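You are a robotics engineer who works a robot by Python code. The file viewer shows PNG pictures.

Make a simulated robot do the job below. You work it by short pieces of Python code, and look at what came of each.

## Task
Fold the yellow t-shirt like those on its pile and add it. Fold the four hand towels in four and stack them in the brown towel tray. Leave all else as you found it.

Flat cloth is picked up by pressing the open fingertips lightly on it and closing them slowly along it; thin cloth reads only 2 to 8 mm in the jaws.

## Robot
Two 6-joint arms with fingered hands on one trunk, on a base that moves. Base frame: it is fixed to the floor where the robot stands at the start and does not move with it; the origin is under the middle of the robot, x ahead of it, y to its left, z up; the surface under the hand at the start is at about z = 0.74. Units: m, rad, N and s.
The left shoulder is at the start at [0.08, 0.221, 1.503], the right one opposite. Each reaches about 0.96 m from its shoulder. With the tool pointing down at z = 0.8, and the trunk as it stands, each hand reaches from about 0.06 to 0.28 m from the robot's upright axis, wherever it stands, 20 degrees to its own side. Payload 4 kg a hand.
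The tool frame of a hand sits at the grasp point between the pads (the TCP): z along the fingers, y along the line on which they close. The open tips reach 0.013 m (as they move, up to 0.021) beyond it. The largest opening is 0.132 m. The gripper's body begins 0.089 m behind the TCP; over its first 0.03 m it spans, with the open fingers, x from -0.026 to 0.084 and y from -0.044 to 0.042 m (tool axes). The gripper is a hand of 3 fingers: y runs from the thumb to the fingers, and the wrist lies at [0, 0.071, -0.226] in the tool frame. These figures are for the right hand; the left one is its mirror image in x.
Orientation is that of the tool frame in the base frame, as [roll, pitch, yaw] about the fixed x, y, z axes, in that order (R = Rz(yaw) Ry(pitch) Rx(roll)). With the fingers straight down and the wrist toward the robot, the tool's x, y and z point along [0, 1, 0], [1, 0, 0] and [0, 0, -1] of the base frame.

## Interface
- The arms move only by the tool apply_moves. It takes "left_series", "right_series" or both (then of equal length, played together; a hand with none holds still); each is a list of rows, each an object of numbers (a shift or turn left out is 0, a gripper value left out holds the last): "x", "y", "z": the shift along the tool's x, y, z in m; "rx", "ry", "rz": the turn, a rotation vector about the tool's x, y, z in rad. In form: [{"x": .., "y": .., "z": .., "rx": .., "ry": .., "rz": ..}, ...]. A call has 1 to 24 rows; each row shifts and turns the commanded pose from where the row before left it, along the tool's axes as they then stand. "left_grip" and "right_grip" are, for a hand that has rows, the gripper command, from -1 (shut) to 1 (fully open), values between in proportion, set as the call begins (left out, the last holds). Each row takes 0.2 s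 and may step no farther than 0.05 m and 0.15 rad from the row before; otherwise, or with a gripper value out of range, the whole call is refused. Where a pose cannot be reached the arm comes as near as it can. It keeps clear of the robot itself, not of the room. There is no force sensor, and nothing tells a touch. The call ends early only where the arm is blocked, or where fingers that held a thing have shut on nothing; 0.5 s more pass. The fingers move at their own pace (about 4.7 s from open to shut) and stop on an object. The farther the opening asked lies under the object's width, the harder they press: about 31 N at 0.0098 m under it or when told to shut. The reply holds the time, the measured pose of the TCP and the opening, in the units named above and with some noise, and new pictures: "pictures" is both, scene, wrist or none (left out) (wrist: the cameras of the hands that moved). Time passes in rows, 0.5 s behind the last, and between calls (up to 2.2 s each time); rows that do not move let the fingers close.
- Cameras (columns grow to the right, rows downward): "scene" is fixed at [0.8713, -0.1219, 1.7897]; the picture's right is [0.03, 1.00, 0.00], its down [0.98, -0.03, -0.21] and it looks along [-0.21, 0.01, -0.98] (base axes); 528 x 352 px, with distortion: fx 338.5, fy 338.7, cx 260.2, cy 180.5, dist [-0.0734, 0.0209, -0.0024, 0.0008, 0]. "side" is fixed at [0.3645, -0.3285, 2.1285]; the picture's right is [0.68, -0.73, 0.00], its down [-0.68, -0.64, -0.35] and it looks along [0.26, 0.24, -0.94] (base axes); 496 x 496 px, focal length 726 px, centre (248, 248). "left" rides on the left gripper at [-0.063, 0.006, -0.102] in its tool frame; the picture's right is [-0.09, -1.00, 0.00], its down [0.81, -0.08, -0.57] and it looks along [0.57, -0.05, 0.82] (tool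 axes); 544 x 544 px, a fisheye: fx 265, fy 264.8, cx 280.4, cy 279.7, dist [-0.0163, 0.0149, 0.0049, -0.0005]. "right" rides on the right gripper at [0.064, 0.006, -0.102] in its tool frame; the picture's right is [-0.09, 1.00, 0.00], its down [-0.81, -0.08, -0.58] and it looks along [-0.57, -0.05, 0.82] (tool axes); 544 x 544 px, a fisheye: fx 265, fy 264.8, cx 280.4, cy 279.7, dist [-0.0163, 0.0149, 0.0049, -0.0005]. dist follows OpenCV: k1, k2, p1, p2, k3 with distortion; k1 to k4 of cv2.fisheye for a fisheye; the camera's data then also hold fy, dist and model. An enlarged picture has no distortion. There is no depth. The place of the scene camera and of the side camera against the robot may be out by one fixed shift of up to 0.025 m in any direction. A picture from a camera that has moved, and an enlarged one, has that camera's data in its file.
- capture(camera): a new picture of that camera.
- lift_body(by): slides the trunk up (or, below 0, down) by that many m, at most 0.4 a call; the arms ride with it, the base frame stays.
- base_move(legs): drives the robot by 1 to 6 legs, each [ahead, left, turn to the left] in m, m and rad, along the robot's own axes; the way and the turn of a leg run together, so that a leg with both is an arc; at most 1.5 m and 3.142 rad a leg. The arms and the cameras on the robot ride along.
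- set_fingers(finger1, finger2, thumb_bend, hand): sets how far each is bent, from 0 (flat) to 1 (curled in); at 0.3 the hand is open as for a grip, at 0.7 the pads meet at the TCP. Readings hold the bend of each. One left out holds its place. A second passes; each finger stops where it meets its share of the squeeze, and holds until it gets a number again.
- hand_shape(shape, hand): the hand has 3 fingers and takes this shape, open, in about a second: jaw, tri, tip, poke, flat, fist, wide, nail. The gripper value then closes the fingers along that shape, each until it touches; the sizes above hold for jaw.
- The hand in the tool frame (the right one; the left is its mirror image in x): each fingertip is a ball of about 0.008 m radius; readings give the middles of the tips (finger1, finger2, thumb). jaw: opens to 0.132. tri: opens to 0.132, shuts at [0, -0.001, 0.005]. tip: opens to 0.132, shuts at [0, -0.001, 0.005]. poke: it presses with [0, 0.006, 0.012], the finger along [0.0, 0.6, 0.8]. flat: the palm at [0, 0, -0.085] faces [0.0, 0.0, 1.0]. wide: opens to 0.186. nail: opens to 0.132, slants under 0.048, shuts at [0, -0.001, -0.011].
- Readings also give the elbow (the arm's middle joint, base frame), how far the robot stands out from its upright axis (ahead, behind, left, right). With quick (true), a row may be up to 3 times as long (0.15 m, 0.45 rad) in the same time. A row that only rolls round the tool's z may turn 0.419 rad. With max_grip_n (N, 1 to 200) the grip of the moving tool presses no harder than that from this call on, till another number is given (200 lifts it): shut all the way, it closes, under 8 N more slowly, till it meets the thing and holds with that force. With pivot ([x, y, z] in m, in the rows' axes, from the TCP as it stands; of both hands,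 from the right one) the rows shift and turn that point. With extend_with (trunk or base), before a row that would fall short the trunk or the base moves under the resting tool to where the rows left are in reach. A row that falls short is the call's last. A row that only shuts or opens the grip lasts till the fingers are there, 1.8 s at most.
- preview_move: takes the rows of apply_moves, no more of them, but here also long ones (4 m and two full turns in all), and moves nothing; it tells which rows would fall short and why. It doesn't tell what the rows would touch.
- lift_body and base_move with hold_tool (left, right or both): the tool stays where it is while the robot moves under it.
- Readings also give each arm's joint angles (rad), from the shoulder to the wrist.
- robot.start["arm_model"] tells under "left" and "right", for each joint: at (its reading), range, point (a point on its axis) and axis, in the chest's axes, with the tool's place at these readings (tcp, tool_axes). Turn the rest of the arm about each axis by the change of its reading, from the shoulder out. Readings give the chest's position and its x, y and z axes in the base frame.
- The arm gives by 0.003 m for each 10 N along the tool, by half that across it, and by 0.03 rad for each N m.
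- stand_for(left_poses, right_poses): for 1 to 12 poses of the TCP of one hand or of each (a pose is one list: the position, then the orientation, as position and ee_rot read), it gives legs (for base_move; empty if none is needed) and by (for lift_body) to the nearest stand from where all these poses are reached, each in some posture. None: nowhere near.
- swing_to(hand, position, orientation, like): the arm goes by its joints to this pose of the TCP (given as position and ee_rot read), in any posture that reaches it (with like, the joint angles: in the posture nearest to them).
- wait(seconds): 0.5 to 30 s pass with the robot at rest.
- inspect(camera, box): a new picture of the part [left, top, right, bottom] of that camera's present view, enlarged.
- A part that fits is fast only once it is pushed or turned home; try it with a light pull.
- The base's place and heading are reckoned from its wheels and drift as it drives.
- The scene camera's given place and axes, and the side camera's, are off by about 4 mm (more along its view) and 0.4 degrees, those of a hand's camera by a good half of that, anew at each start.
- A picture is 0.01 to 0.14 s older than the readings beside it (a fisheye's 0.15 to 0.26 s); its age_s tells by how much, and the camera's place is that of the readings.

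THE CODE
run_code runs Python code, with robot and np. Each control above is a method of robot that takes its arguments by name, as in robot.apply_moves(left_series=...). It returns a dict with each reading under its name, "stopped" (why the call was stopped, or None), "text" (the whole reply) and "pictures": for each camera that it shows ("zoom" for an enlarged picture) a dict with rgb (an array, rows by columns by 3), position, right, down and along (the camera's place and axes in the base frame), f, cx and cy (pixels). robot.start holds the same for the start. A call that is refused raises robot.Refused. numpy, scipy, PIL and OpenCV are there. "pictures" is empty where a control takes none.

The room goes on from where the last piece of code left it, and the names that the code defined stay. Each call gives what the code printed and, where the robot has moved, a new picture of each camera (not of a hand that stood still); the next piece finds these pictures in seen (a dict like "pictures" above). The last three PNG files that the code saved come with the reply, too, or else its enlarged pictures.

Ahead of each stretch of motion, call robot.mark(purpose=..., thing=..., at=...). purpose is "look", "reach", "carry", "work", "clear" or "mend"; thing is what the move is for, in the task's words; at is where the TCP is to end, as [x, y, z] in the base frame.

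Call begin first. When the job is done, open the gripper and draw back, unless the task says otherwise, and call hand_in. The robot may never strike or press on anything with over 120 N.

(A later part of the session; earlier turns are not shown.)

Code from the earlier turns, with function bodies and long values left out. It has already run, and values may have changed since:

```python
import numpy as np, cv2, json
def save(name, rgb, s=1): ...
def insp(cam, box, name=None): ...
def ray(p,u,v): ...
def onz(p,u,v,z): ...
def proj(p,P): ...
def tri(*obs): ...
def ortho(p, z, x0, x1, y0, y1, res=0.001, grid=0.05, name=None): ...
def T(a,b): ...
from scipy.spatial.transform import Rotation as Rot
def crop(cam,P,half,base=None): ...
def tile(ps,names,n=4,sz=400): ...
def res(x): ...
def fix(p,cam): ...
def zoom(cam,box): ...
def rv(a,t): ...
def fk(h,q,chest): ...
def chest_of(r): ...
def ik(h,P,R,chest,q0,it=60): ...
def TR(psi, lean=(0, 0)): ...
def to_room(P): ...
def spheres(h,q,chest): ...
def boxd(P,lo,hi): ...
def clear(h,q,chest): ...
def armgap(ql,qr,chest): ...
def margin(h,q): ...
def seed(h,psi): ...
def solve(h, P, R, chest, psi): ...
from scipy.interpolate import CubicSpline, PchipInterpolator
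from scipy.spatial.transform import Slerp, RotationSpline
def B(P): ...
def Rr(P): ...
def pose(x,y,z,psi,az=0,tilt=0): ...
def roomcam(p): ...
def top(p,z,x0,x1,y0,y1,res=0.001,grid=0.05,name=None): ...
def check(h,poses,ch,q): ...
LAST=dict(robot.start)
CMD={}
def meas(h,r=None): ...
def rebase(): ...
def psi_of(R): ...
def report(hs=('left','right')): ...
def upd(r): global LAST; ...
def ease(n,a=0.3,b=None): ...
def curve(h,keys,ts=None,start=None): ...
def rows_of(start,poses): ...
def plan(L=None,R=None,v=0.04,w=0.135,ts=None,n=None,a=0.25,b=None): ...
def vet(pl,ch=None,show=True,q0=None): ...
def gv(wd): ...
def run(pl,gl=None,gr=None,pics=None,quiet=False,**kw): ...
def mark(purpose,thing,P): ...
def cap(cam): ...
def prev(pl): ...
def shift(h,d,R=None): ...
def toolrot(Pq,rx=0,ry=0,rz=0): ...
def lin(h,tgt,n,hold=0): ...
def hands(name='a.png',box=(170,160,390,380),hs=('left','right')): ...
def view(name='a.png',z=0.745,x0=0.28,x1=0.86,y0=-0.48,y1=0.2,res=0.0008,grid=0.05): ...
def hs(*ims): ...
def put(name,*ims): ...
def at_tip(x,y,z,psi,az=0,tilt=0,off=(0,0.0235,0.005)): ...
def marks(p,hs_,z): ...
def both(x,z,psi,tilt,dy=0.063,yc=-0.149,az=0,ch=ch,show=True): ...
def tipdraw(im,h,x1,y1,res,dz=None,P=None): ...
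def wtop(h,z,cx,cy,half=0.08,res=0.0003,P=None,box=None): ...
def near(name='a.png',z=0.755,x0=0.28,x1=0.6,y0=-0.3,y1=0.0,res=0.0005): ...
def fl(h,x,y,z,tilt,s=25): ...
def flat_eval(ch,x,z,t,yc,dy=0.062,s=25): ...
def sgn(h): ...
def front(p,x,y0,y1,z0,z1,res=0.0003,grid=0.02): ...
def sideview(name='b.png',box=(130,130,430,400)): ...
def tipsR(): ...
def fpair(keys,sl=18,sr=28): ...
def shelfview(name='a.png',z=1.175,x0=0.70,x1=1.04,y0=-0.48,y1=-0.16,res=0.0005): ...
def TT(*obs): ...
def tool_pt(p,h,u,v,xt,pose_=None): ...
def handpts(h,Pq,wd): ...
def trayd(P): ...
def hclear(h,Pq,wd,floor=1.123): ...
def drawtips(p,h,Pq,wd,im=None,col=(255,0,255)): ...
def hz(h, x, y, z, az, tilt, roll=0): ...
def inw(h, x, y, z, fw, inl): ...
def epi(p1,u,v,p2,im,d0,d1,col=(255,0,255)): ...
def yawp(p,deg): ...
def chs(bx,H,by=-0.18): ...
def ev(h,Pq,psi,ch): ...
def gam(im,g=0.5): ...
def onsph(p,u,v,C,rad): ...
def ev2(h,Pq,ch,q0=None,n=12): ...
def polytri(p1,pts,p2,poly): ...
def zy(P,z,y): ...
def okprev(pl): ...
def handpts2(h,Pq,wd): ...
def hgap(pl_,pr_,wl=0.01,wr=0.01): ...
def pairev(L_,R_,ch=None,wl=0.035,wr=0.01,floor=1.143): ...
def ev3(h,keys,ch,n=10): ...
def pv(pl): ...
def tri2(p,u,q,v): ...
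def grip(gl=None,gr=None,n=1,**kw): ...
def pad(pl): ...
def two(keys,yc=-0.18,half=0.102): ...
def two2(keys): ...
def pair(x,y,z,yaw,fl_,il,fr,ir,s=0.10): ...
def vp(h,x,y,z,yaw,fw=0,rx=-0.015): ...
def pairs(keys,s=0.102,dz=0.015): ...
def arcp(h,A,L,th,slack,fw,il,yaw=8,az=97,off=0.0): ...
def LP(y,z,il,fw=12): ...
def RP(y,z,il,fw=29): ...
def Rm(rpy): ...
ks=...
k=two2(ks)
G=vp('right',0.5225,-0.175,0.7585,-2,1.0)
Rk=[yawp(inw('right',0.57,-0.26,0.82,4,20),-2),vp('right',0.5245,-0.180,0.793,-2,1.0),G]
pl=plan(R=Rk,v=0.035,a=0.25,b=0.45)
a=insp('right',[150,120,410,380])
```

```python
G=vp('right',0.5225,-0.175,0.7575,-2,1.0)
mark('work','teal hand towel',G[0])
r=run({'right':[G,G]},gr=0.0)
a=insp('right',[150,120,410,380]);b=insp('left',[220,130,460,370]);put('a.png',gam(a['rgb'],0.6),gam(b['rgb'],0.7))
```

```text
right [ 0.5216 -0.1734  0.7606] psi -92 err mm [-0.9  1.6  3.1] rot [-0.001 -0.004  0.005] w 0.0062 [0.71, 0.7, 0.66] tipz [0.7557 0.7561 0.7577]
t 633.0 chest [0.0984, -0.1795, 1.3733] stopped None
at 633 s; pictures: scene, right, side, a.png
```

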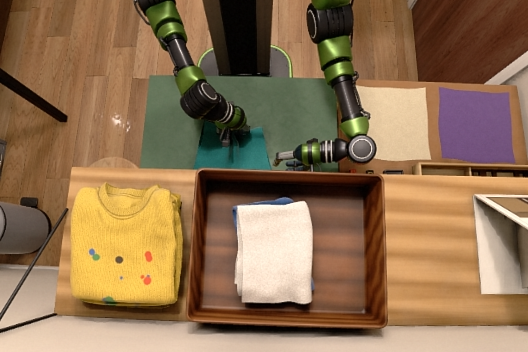

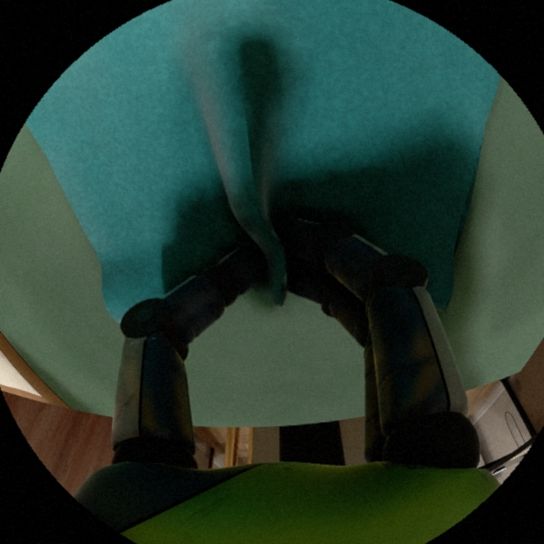

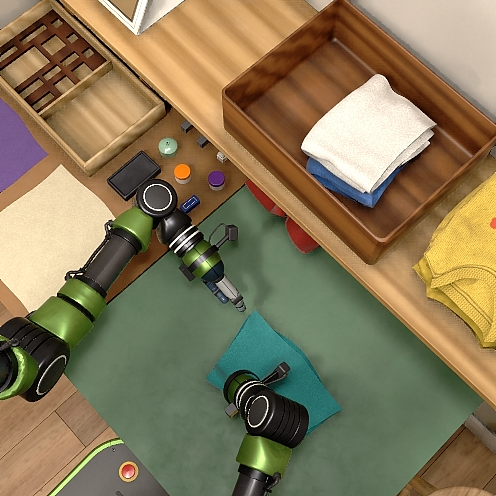

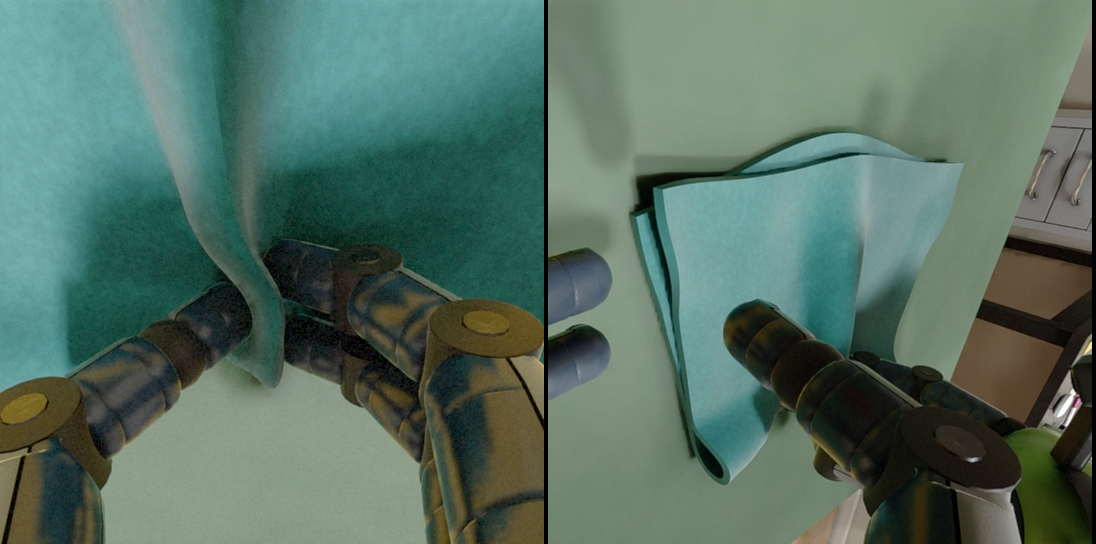

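```python
Rk=[yawp(inw('right',0.521,-0.174,0.768,8,3),-2),yawp(inw('right',0.518,-0.174,0.781,20,7),-2)]
Lk=[yawp(inw('left',0.634,-0.08,0.835,5,22),-2),vp('left',0.631,-0.165,0.825,-1,1)]
pl=plan(L=Lk,R=Rk,ts=[1,2],v=0.024,a=0.3);vet(pl);assert okprev(pl)
print([hgap(a_,b_,0.06,0.01) for a_,b_ in zip(pl['left'],pl['right'])])
mark('reach','teal hand towel',Lk[-1][0])
r=run(pl,gl=0.06)
a=cap('right');b=cap('left')
put('b.png',tipdraw(gam(top(b,0.751,0.46,0.72,-0.33,-0.03,0.0006,0.02),0.7),'left',0.72,-0.03,0.0006),gam(top(a,0.751,0.46,0.72,-0.33,-0.03,0.0006,0.02),0.7))
bz=insp('left',[130,140,430,440]);put('a.png',gam(bz['rgb'],0.6))
```

```text
left N 11 maxerr 0.000@10 margin 0.20@0 clear 0.060 shelf @10 q [-0.37  0.27  1.49  0.64 -1.53  1.91]
right N 11 maxerr 0.000@9 margin 0.66@10 clear 0.049 table @0 q [-0.4  -0.28  1.91  0.68 -1.03  1.73]
armgap 0.030@10
[0.113, 0.109, 0.097, 0.083, 0.069, 0.056, 0.046, 0.044, 0.042, 0.036, 0.034]
left [ 0.6328 -0.1671  0.8244] psi 89 err mm [ 1.8 -2.1 -0.6] rot [-0.001 -0.006  0.006] w 0.0594 [0.52, 0.52, 0.52] tipz [0.8203 0.8197 0.82  ]
right [ 0.5171 -0.1729  0.7835] psi -89 err mm [-0.9  1.1  2.5] rot [ 0.002 -0.001  0.007] w 0.0063 [0.71, 0.71, 0.66] tipz [0.7821 0.7753 0.7825]
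t 635.7 chest [0.0983, -0.1806, 1.3733] stopped None
at 636 s; pictures: scene, right, left, side, b.png, a.png
```

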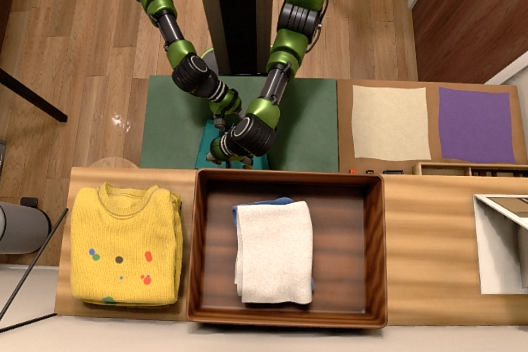

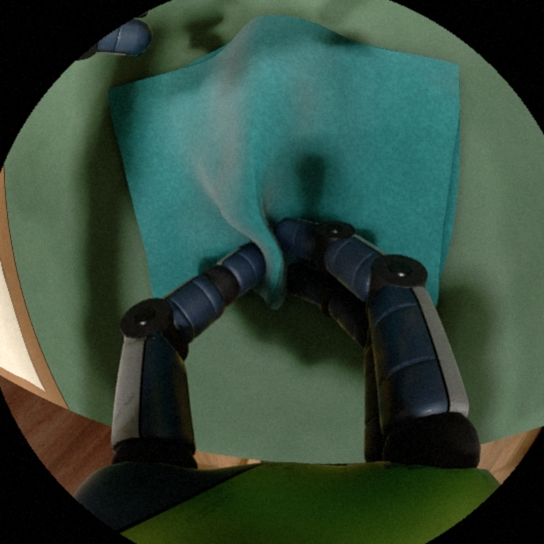

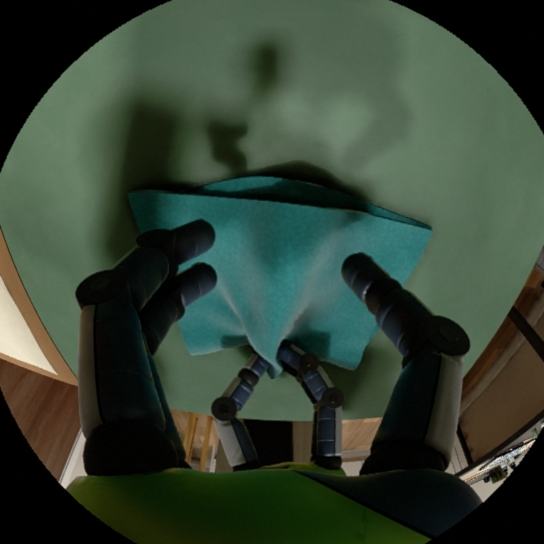

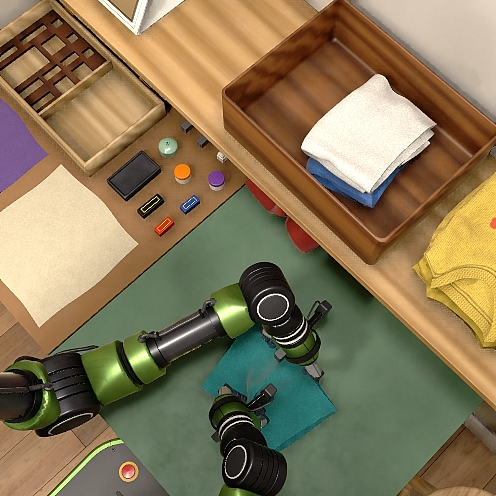

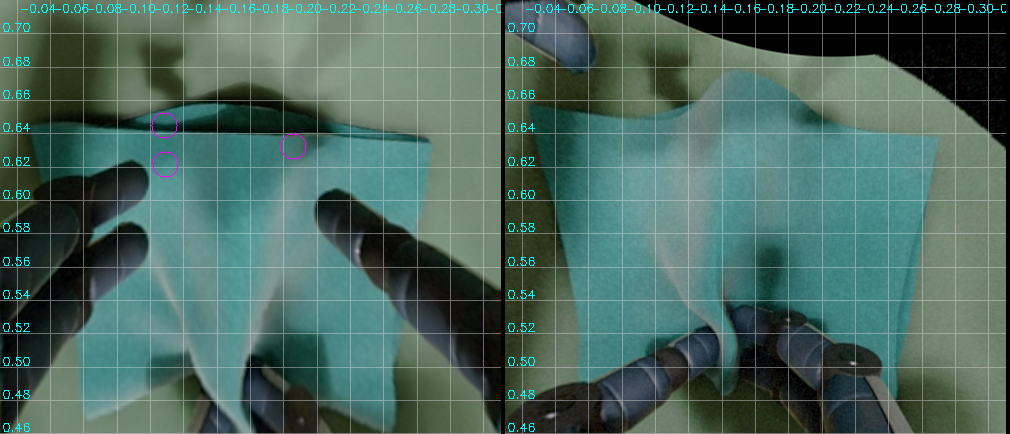

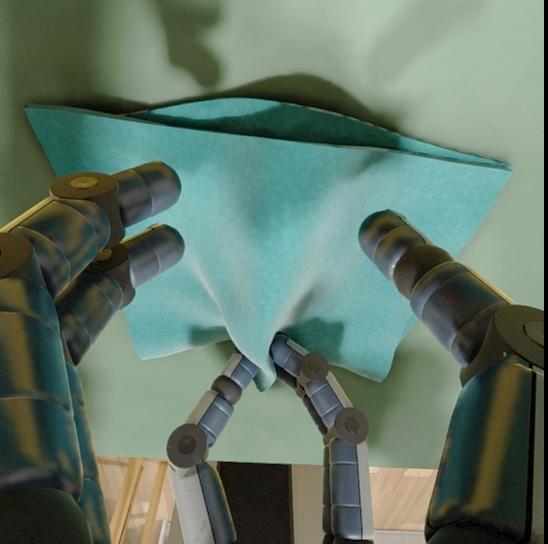

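```python
G=vp('left',0.6145,-0.1675,0.758,-2,0.5)
Rk=[yawp(inw('right',0.5175,-0.174,0.781,22,8),-2),yawp(inw('right',0.517,-0.174,0.779,23,9),-2)]
pl=plan(L=[vp('left',0.6155,-0.1675,0.79,-2,0.5),G],R=Rk,ts=[1.2,2],v=0.016,a=0.25,b=0.45);vet(pl);assert okprev(pl)
print([hgap(a_,b_,0.062,0.01) for a_,b_ in zip(pl['left'],pl['right'])])
mark('reach','teal hand towel',G[0])
r=run(pl,gl=0.062)
a=cap('right');b=cap('left')
put('b.png',tipdraw(gam(top(b,0.751,0.46,0.72,-0.33,-0.03,0.0006,0.02),0.7),'left',0.72,-0.03,0.0006),gam(top(a,0.751,0.46,0.72,-0.33,-0.03,0.0006,0.02),0.7))
```

```text
left N 7 maxerr 0.000@5 margin 0.48@0 clear 0.049 table @6 q [-0.38  0.24  1.34  0.66 -1.39  1.8 ]
right N 7 maxerr 0.000@3 margin 0.66@3 clear 0.061 table @6 q [-0.4  -0.31  1.9   0.73 -0.97  1.64]
armgap 0.017@2
[0.03, 0.022, 0.015, 0.014, 0.015, 0.016, 0.016]
left [ 0.6165 -0.1698  0.7595] psi 88 err mm [ 2.  -2.3  1.5] rot [-0.003 -0.005  0.006] w 0.0611 [0.51, 0.52, 0.52] tipz [0.7552 0.7548 0.7548]
right [ 0.5162 -0.1727  0.7816] psi -88 err mm [-0.8  1.3  2.6] rot [0.004 0.001 0.001] w 0.0063 [0.71, 0.71, 0.66] tipz [0.7807 0.7728 0.7811]
t 637.6 chest [0.0975, -0.1803, 1.3734] stopped None
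at 638 s; pictures: scene, right, left, side, b.png
```

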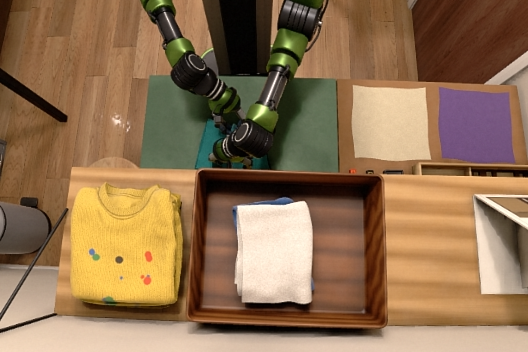

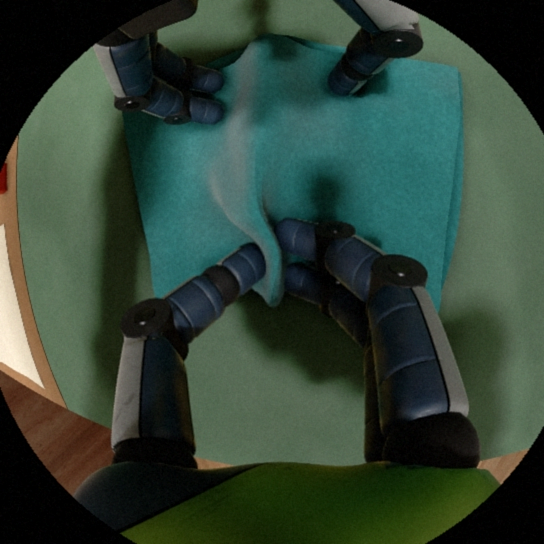

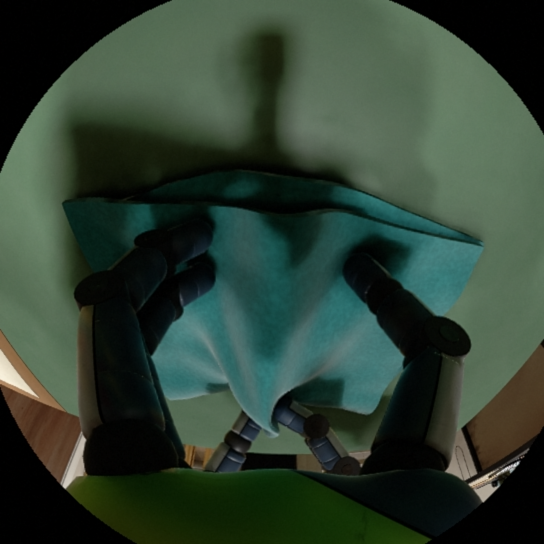

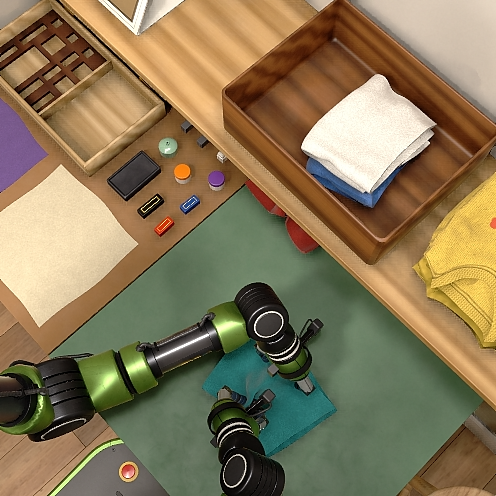

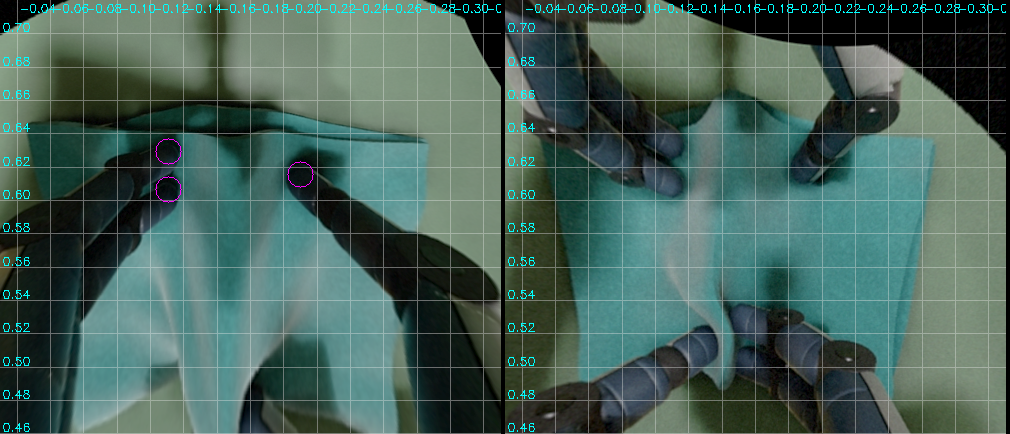

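```python
G=vp('left',0.6145,-0.1668,0.756,-2,0.5)
mark('work','teal hand towel',G[0])
r=run({'left':[G,G,G]},gl=0.0)
a=insp('right',[120,0,420,330]);b=insp('left',[160,130,400,370]);put('a.png',gam(a['rgb'],0.6),gam(b['rgb'],0.55))
```

```text
left [ 0.617  -0.1693  0.7593] psi 88 err mm [ 2.5 -2.5  3.3] rot [-0.003 -0.007  0.006] w 0.0422 [0.57, 0.57, 0.57] tipz [0.7547 0.7543 0.7549]
t 638.8 chest [0.0971, -0.1804, 1.3734] stopped None
at 640 s; pictures: scene, left, side, a.png
```

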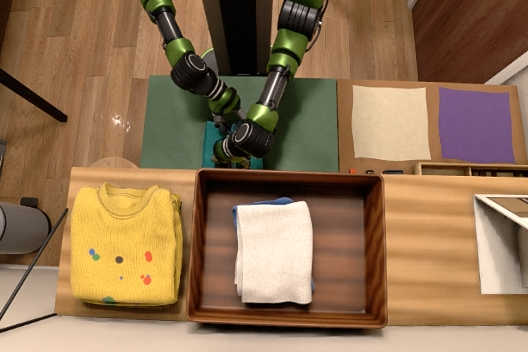

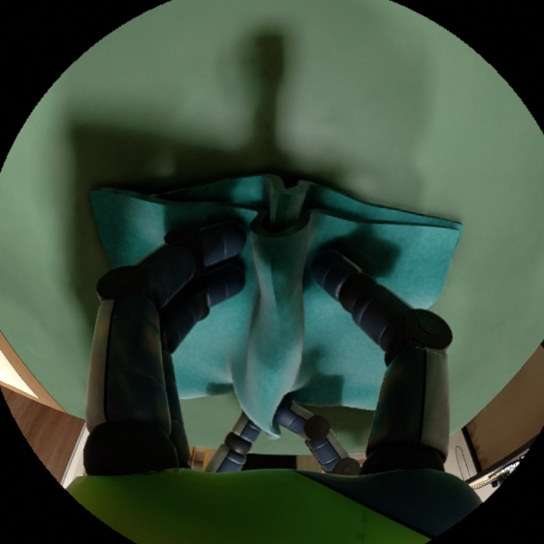

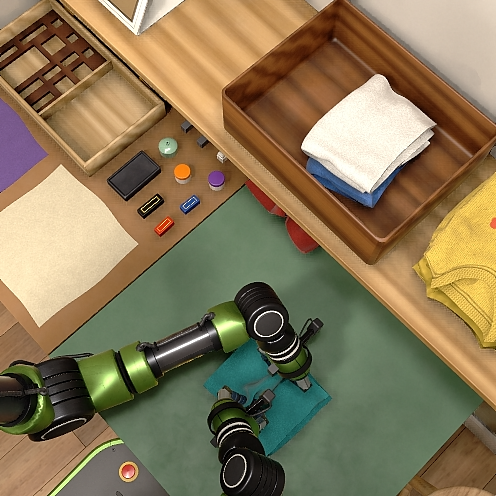

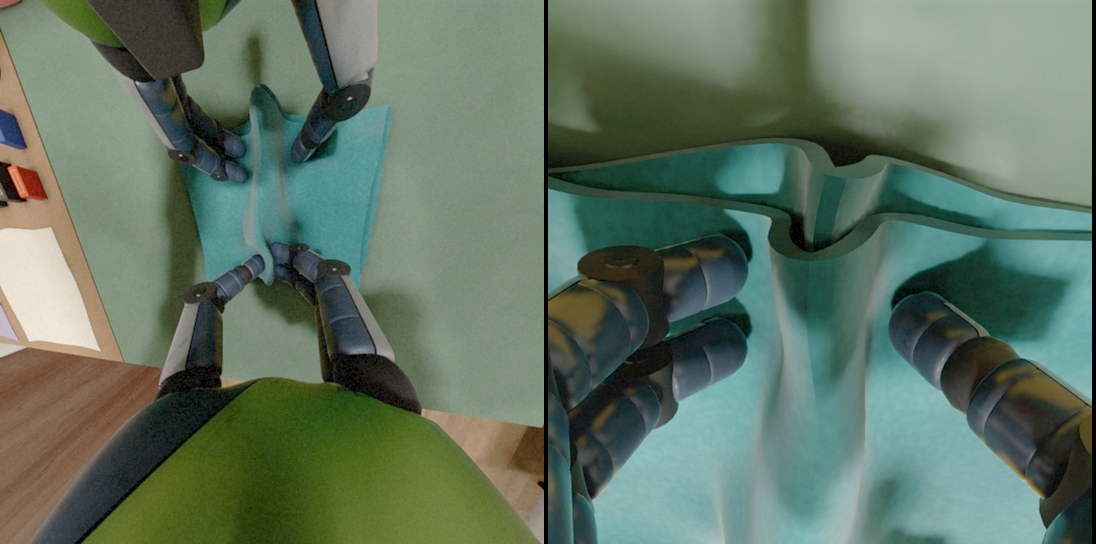

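```python
r=grip(gl=0.0)
a=insp('right',[120,0,420,330]);b=insp('left',[160,130,400,370]);put('a.png',gam(a['rgb'],0.6),gam(b['rgb'],0.55))
```

```text
left [ 0.6173 -0.1685  0.7587] psi 88 err mm [ 2.8 -1.7  2.7] rot [-0.002 -0.007  0.006] w 0.0111 [0.69, 0.69, 0.66] tipz [0.7551 0.755  0.7563]
t 641.0 chest [0.0974, -0.1803, 1.3733] stopped None
at 641 s; pictures: scene, left, side, a.png
```

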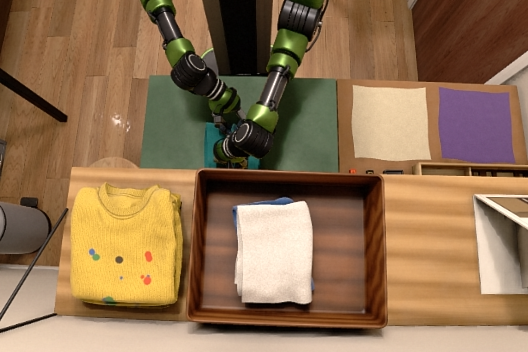

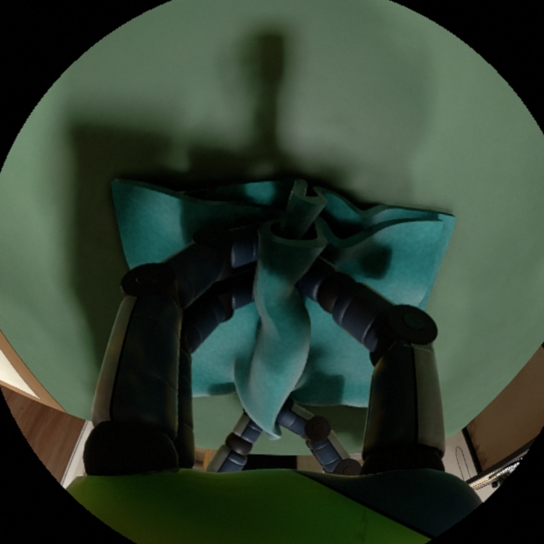

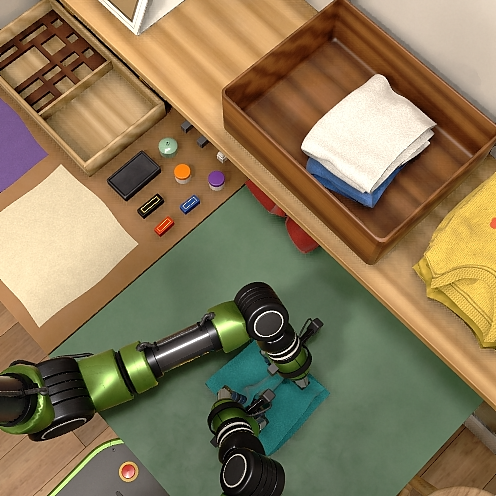

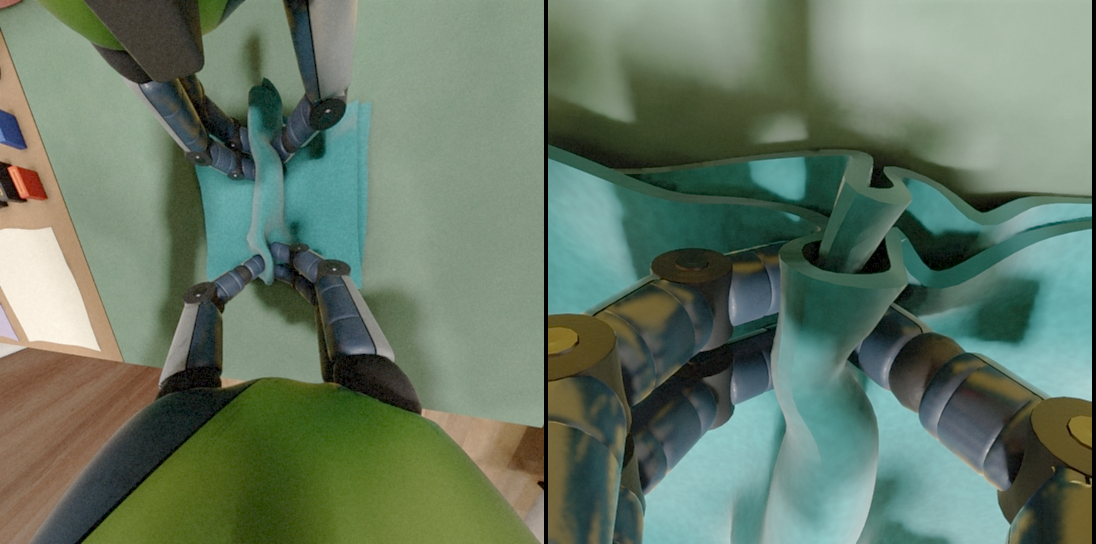

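```python
report()
z1=zoom('scene',[222,190,332,315]); z2=zoom('side',[295,65,445,215])
put('a.png',z1['rgb'],z2['rgb'])
put('b.png',top(z1,1.165,0.76,1.0,-0.18,0.06,0.0005,0.02),top(z2,1.165,0.76,1.0,-0.18,0.06,0.0005,0.02))
```

```text
left [ 0.6173 -0.1685  0.7587] psi 88 err mm [ 2.8 -1.7  2.7] rot [-0.002 -0.007  0.006] w 0.0111 [0.69, 0.69, 0.66] tipz [0.7551 0.755  0.7563]
right [ 0.5163 -0.1725  0.7817] psi -88 err mm [-0.7  1.5  2.7] rot [0.004 0.003 0.001] w 0.0063 [0.71, 0.71, 0.66] tipz [0.7807 0.7729 0.7812]
t 641.0 chest [0.0974, -0.1803, 1.3733] stopped None
at 641 s; pictures: a.png, b.png
```

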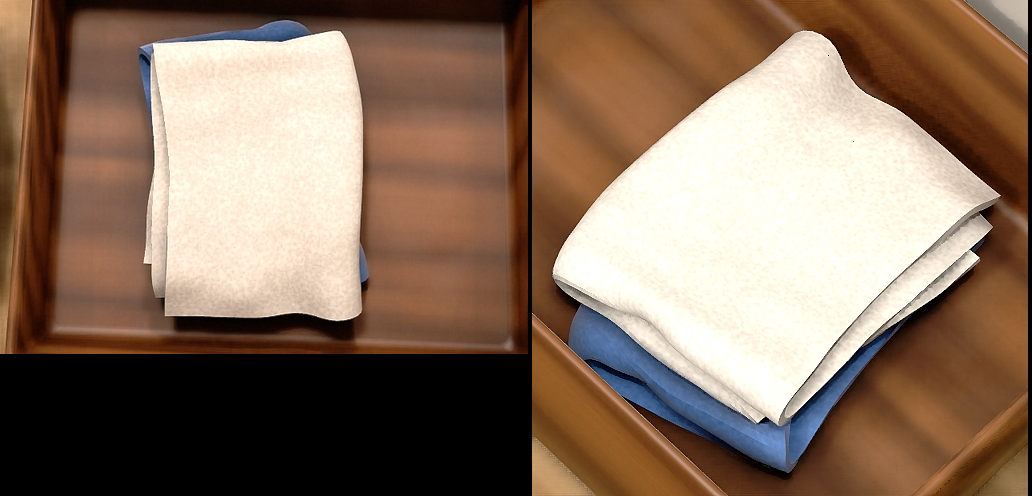

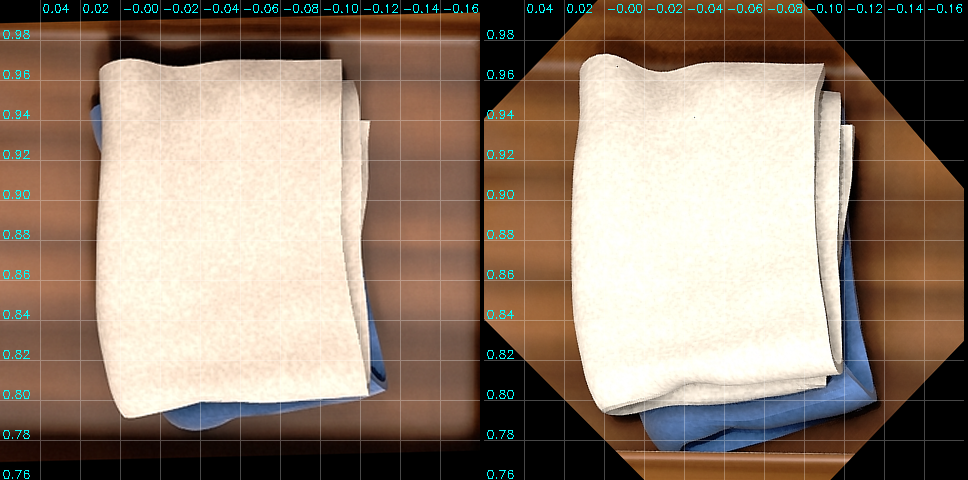

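```python
ks=[(0.565,-0.17,0.835,2,3,10,19,16),(0.562,-0.165,0.93,2,7,28,14,30),(0.562,-0.15,1.08,4,10,44,11,44),(0.578,-0.13,1.26,5,11,52,10,50),(0.63,-0.12,1.355,5,11,52,12,48),(0.72,-0.112,1.372,4,11,50,16,38),(0.83,-0.105,1.365,4,12,46,22,20),(0.880,-0.102,1.305,3,12,42,28,-12)]
pl=plan(**pairs(ks,s=0.103,dz=0.016),v=0.04,a=0.15,b=0.25);Q=vet(pl);print(pv(pl))
print(min(hgap(a_,b_) for a_,b_ in zip(pl['left'],pl['right'])),min(hclear('left',a_,0.012)['tray'] for a_ in pl['left']))
print(np.round([Rr(p[0]) for p in pl['right']],3)[-14:])
```

```text
Traceback (most recent call last):
  File "code314", line 2, in <module>
    pl=plan(**pairs(ks,s=0.103,dz=0.016),v=0.04,a=0.15,b=0.25);Q=vet(pl);print(pv(pl))
  File "code12", line 41, in plan
    s=ease(N,a,b);out={h:c(s) for h,c in cs.items()};ok=True
                         ~^^^
  File "code12", line 31, in <lambda>
    return lambda s:list(zip(fp(np.clip(s,0,1)),fr(np.clip(s,0,1)).as_matrix()))
                                                ~~^^^^^^^^^^^^^^^^
ValueError: Interpolation times must be within the range [0.0, 0.9999999999999998], both inclusive.
at 641 s; pictures: none, as the robot has not moved
```

```python
def curve(h,keys,ts=None,start=None):
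    ks=[start or CMD[h]]+list(keys)
    P=np.array([k[0] for k in ks]);Rs=Rot.from_matrix(np.array([k[1] for k in ks]))
    if ts is None:
        d=np.maximum(np.linalg.norm(np.diff(P,axis=0),axis=1),(Rs[1:]*Rs[:-1].inv()).magnitude()/3)+1e-5
        ts=np.r_[0,np.cumsum(d)]/d.sum()
    else: ts=np.r_[0,ts]/ts[-1]
    ts[-1]=1.0
    fp=PchipInterpolator(ts,P) if len(ks)>2 else (lambda s:P[0]+np.outer(s,P[1]-P[0]))
    fr=Slerp(ts,Rs)
    return lambda s:list(zip(fp(np.clip(s,0,1)),fr(np.clip(s,0,1)).as_matrix()))
tsk=np.cumsum([0.085,0.11,0.15,0.18,0.11,0.10,0.12,0.17])
pl=plan(**pairs(ks,s=0.103,dz=0.016),ts=tsk,v=0.04,a=0.15,b=0.2);Q=vet(pl);print(pv(pl))
print(min(hgap(a_,b_) for a_,b_ in zip(pl['left'],pl['right'])),min(hclear('left',a_,0.012)['tray'] for a_ in pl['left']))
print([round(float(np.linalg.norm(p[0]-q[0])),3) for p,q in zip(pl['left'],pl['right'])])
print(np.round([Rr(p[0]) for p in pl['right']],3)[-16:])
```

```text
left N 36 maxerr 0.010@34 margin 0.07@31 clear 0.020 wall @35 q [ 0.02  1.56  0.13  1.43 -1.57  1.48]
right N 36 maxerr 0.000@34 margin 0.11@30 clear 0.063 table @0 q [-0.4   1.17  1.36  0.29 -1.89  2.03]
armgap 0.021@0
left hand would fall short: row 23, 24 (row 23: the arm is stretched; short by 0.007 m and 0.0 rad; no clear posture reaches the last pose from here; 
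0.017 0.0403
[0.101, 0.101, 0.102, 0.103, 0.104, 0.105, 0.105, 0.104, 0.104, 0.104, 0.104, 0.104, 0.104, 0.104, 0.104, 0.104, 0.104, 0.104, 0.104, 0.104, 0.104, 0.104, 0.104, 0.104, 0.104, 0.104, 0.104, 0.104, 0.104, 0.104, 0.104, 0.104, 0.104, 0.104, 0.104, 0.104]
[[ 0.577 -0.125  1.362]
 [ 0.603 -0.122  1.371]
 [ 0.635 -0.118  1.378]
 [ 0.669 -0.116  1.38 ]
 [ 0.703 -0.113  1.379]
 [ 0.74  -0.111  1.377]
 [ 0.769 -0.109  1.375]
 [ 0.787 -0.108  1.371]
 [ 0.802 -0.107  1.363]
 [ 0.813 -0.106  1.353]
 [ 0.821 -0.105  1.342]
 [ 0.825 -0.105  1.332]
 [ 0.827 -0.105  1.324]
 [ 0.828 -0.105  1.318]
 [ 0.829 -0.105  1.314]
 [ 0.829 -0.105  1.313]]
at 641 s; pictures: scene, side
```

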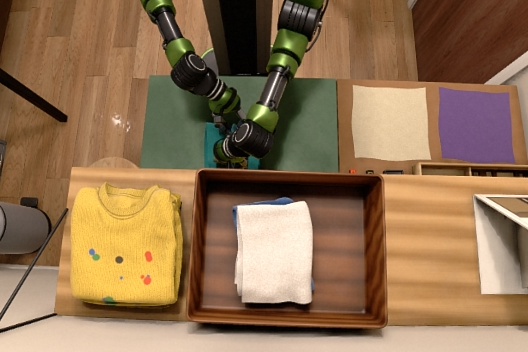

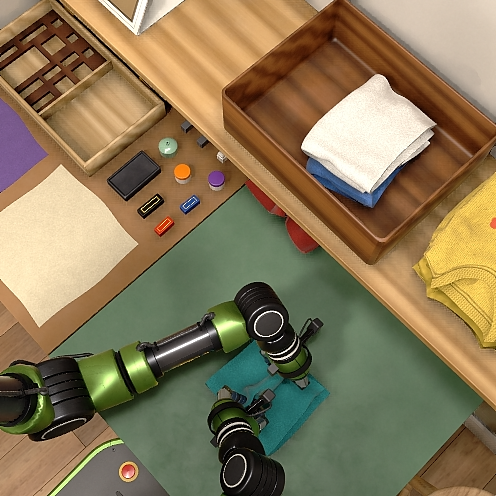

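```python
ks=[(0.565,-0.17,0.835,2,3,10,19,16),(0.562,-0.165,0.93,2,7,28,14,30),(0.562,-0.15,1.08,4,10,44,11,44),(0.578,-0.13,1.26,5,11,52,10,50),(0.63,-0.12,1.355,5,12,52,12,48),(0.72,-0.112,1.372,5,14,50,16,38),(0.83,-0.105,1.365,5,17,46,23,20),(0.880,-0.102,1.305,5,17,42,29,-12)]
pl=plan(**pairs(ks,s=0.103,dz=0.016),ts=tsk,v=0.04,a=0.15,b=0.2);Q=vet(pl);print(pv(pl))
print(min(hgap(a_,b_) for a_,b_ in zip(pl['left'],pl['right'])))
assert okprev(pl)
mark('carry','teal hand towel',pl['left'][-1][0])
r=run(pl)
z1=zoom('scene',[180,185,320,320]); z2=zoom('side',[320,60,490,250]);a=insp('right',[130,70,350,330]);b=insp('left',[150,150,370,460])
put('a.png',gam(z1['rgb'],0.7),gam(z2['rgb'],0.8));put('b.png',gam(a['rgb'],0.55),gam(b['rgb'],0.55))
```

```text
left N 36 maxerr 0.000@32 margin 0.41@26 clear 0.023 wall @35 q [ 0.02  1.37  0.54  1.43 -1.56  1.61]
right N 36 maxerr 0.000@34 margin 0.11@30 clear 0.063 table @0 q [-0.4   1.15  1.39  0.31 -1.9   2.  ]
armgap 0.021@0
ok
0.017
left [ 0.9322 -0.098   1.2974] psi 80 err mm [ 0.9 -0.5  0.4] rot [-0.006  0.002 -0.   ] w 0.011 [0.7, 0.71, 0.67] tipz [1.293  1.287  1.3031]
right [ 0.8276 -0.1039  1.3155] psi -91 err mm [-1.1  2.6  2.5] rot [0.007 0.001 0.005] w 0.0057 [0.7, 0.7, 0.67] tipz [1.3178 1.3067 1.3123]
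t 650.4 chest [0.1019, -0.1791, 1.3733] stopped None
at 651 s; pictures: scene, right, left, side, a.png, b.png
```

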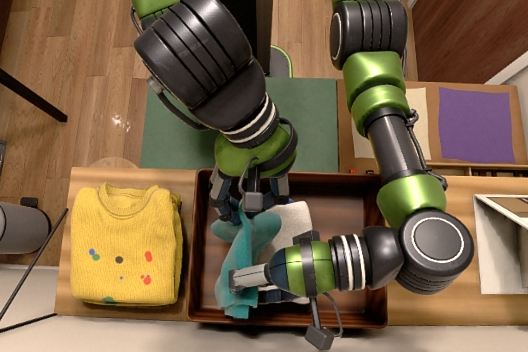

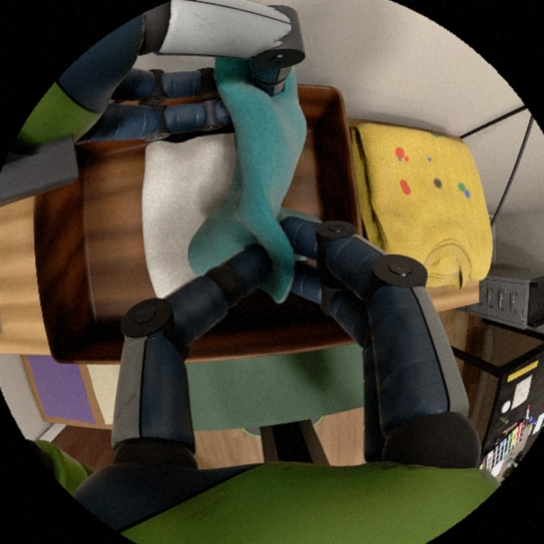

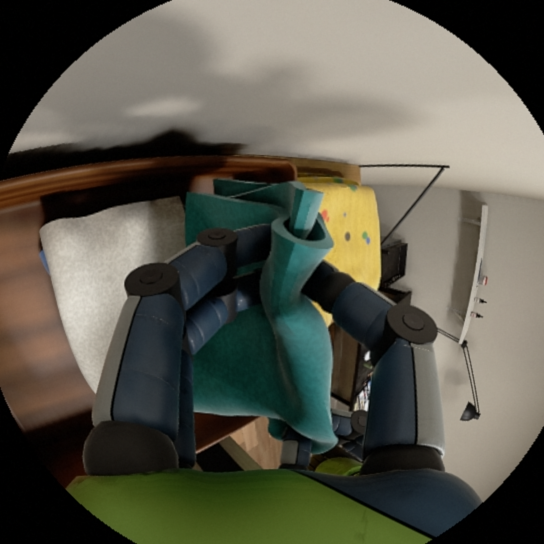

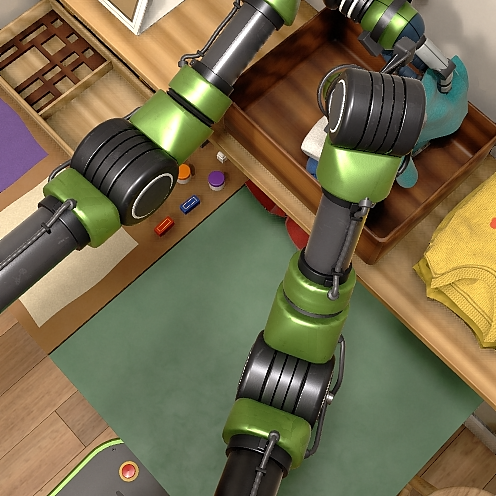

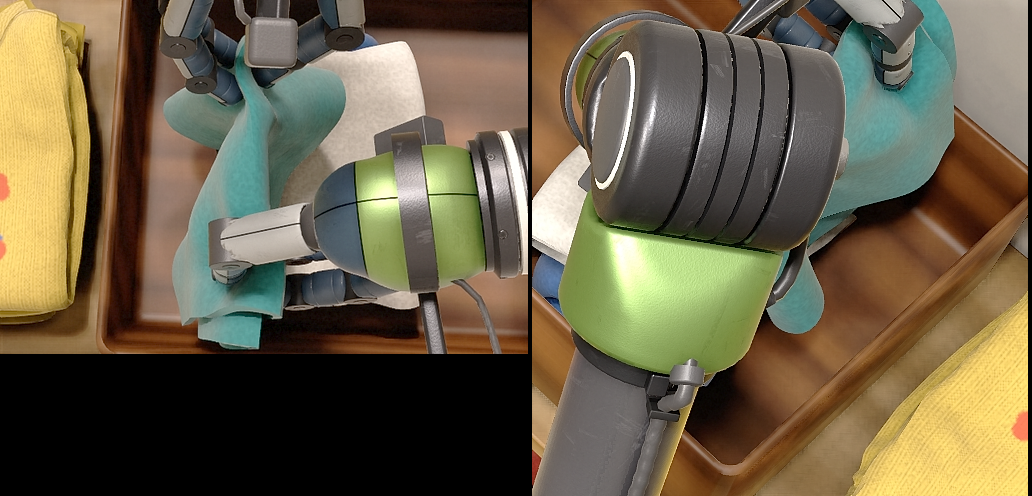

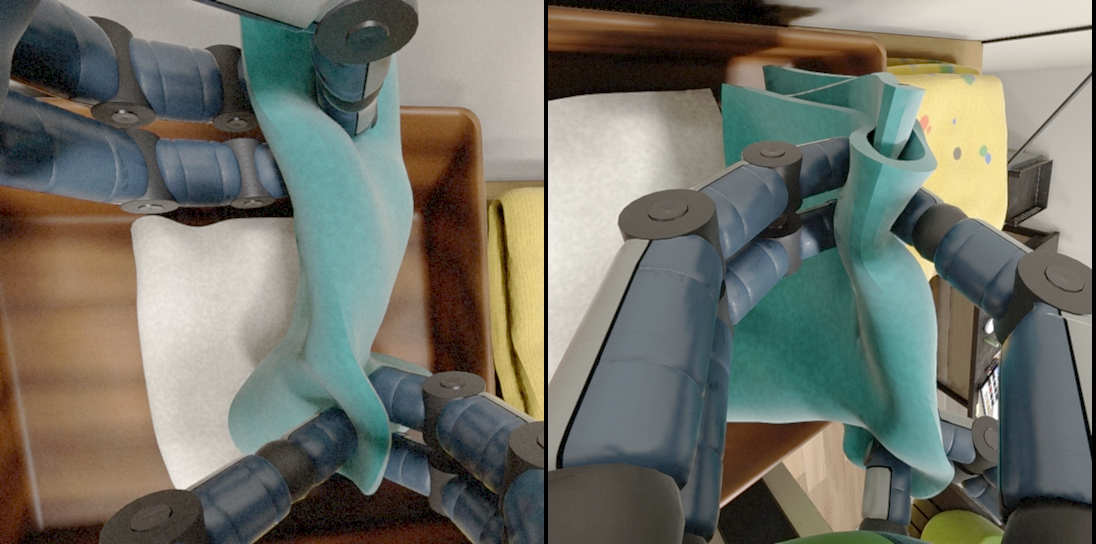

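```python
print('near +y corner',tri2(z1,(345,98),a,(230,425)))
print('near -y corner',tri2(z1,(165,110),z2,(268,332)))
ch=chest_of(LAST)
for il,fl_,fr,ir,yr in[(42,17,29,-40,5),(50,15,24,-42,5),(55,14,20,-42,5),(50,15,24,-50,5),(50,15,20,-42,15),(50,15,18,-42,25),(50,15,28,-42,-8)]:
    L_=yawp(inw('left',0.932,-0.135,1.25,fl_,il),6);R_=yawp(inw('right',0.829,-0.15,1.275,fr,ir),yr)
    print(il,fl_,fr,ir,yr,end=' ');pairev(L_,R_,ch,wl=0.012,wr=0.01,floor=1.17)
```

```text
near +y corner (array([ 0.8382, -0.0486,  1.2469]), np.float64(0.0022814104923533345))
near -y corner (array([ 0.8442, -0.16  ,  1.2032]), np.float64(0.007930984411984338))
42 17 29 -40 5 L e0.000 m0.51 c0.024 {'tray': 0.0369, 'floor': 0.056} | R e0.000 m0.07 c0.078 {'tray': 0.0443, 'floor': 0.0863} | hgap 0.017 armgap 0.016 [ 0.68  1.4  -1.5   1.63] [ 1.3  -0.23 -1.93  1.9 ]
50 15 24 -42 5 L e0.000 m0.48 c0.018 {'tray': 0.0363, 'floor': 0.0554} | R e0.000 m0.03 c0.080 {'tray': 0.0457, 'floor': 0.0857} | hgap 0.02 armgap 0.024 [ 0.51  1.55 -1.51  1.53] [ 1.19 -0.23 -1.97  1.91]
55 14 20 -42 5 L e0.000 m0.30 c0.016 {'tray': 0.036, 'floor': 0.0532} | R e0.000 m0.01 c0.081 {'tray': 0.0466, 'floor': 0.0853} | hgap 0.024 armgap 0.028 [ 0.34  1.65 -1.53  1.42] [ 1.11 -0.2  -2.    1.92]
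50 15 24 -50 5 L e0.000 m0.48 c0.018 {'tray': 0.0363, 'floor': 0.0554} | R e0.000 m0.06 c0.076 {'tray': 0.0457, 'floor': 0.0849} | hgap 0.009 armgap 0.010 [ 0.51  1.55 -1.51  1.53] [ 1.08 -0.38 -1.95  1.91]
50 15 20 -42 15 L e0.000 m0.48 c0.018 {'tray': 0.0363, 'floor': 0.0554} | R e0.015 m0.00 c0.081 {'tray': 0.046, 'floor': 0.0853} | hgap 0.021 armgap 0.022 [ 0.51  1.55 -1.51  1.53] [ 1.23 -0.14 -2.01  1.76]
50 15 18 -42 25 L e0.000 m0.48 c0.018 {'tray': 0.0363, 'floor': 0.0554} | R e0.039 m0.00 c0.087 {'tray': 0.0461, 'floor': 0.0852} | hgap 0.027 armgap 0.026 [ 0.51  1.55 -1.51  1.53] [ 1.29 -0.07 -2.01  1.61]
50 15 28 -42 -8 L e0.000 m0.48 c0.018 {'tray': 0.0363, 'floor': 0.0554} | R e0.000 m0.11 c0.086 {'tray': 0.046, 'floor': 0.086} | hgap 0.02 armgap 0.023 [ 0.51  1.55 -1.51  1.53] [ 1.08 -0.36 -1.89  2.11]
at 651 s; pictures: none, as the robot has not moved
```

```python
def LP(y,z,il,fw=15,x=0.929):return yawp(inw('left',x-(y+0.12)*np.tan(np.radians(3)),y,z,fw,il),6)
def RP(y,z,il,fw=27,x=0.827,yr=2):return yawp(inw('right',x-(y+0.13)*np.tan(np.radians(3)),y,z,fw,il),yr)
Lk=[LP(-0.138,1.268,49)];Rk=[RP(-0.147,1.288,-42)]
pl=plan(L=Lk,R=Rk,w=0.11,a=0.3);vet(pl);assert okprev(pl)
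print(min(hgap(a_,b_) for a_,b_ in zip(pl['left'],pl['right'])),np.linalg.norm(Lk[0][0]-Rk[0][0]))
mark('carry','teal hand towel',pl['left'][-1][0])
r=run(pl)
z1=zoom('scene',[170,185,310,320]); z2=zoom('side',[330,70,496,260]);a=insp('right',[130,70,350,330]);b=insp('left',[150,150,370,460])
put('a.png',gam(z1['rgb'],0.7),gam(z2['rgb'],0.8));put('b.png',gam(a['rgb'],0.55),gam(b['rgb'],0.55))
```

```text
left N 8 maxerr 0.000@5 margin 0.44@0 clear 0.021 wall @7 q [-0.02  1.28  0.58  1.53 -1.5   1.59]
right N 8 maxerr 0.000@0 margin 0.05@4 clear 0.090 trayF @7 q [-0.52  1.17  1.19 -0.28 -1.95  1.95]
armgap 0.018@7
0.016 0.10438244073381839
left [ 0.9307 -0.1389  1.2685] psi 80 err mm [ 0.8 -0.9  0.5] rot [ 0.001 -0.004  0.006] w 0.011 [0.7, 0.71, 0.67] tipz [1.2634 1.258  1.2756]
right [ 0.8264 -0.146   1.2909] psi -110 err mm [-1.5  1.   2.9] rot [0.004 0.002 0.002] w 0.0057 [0.7, 0.69, 0.67] tipz [1.297  1.287  1.2843]
t 653.6 chest [0.1018, -0.179, 1.3733] stopped None
at 654 s; pictures: scene, right, left, side, a.png, b.png
```

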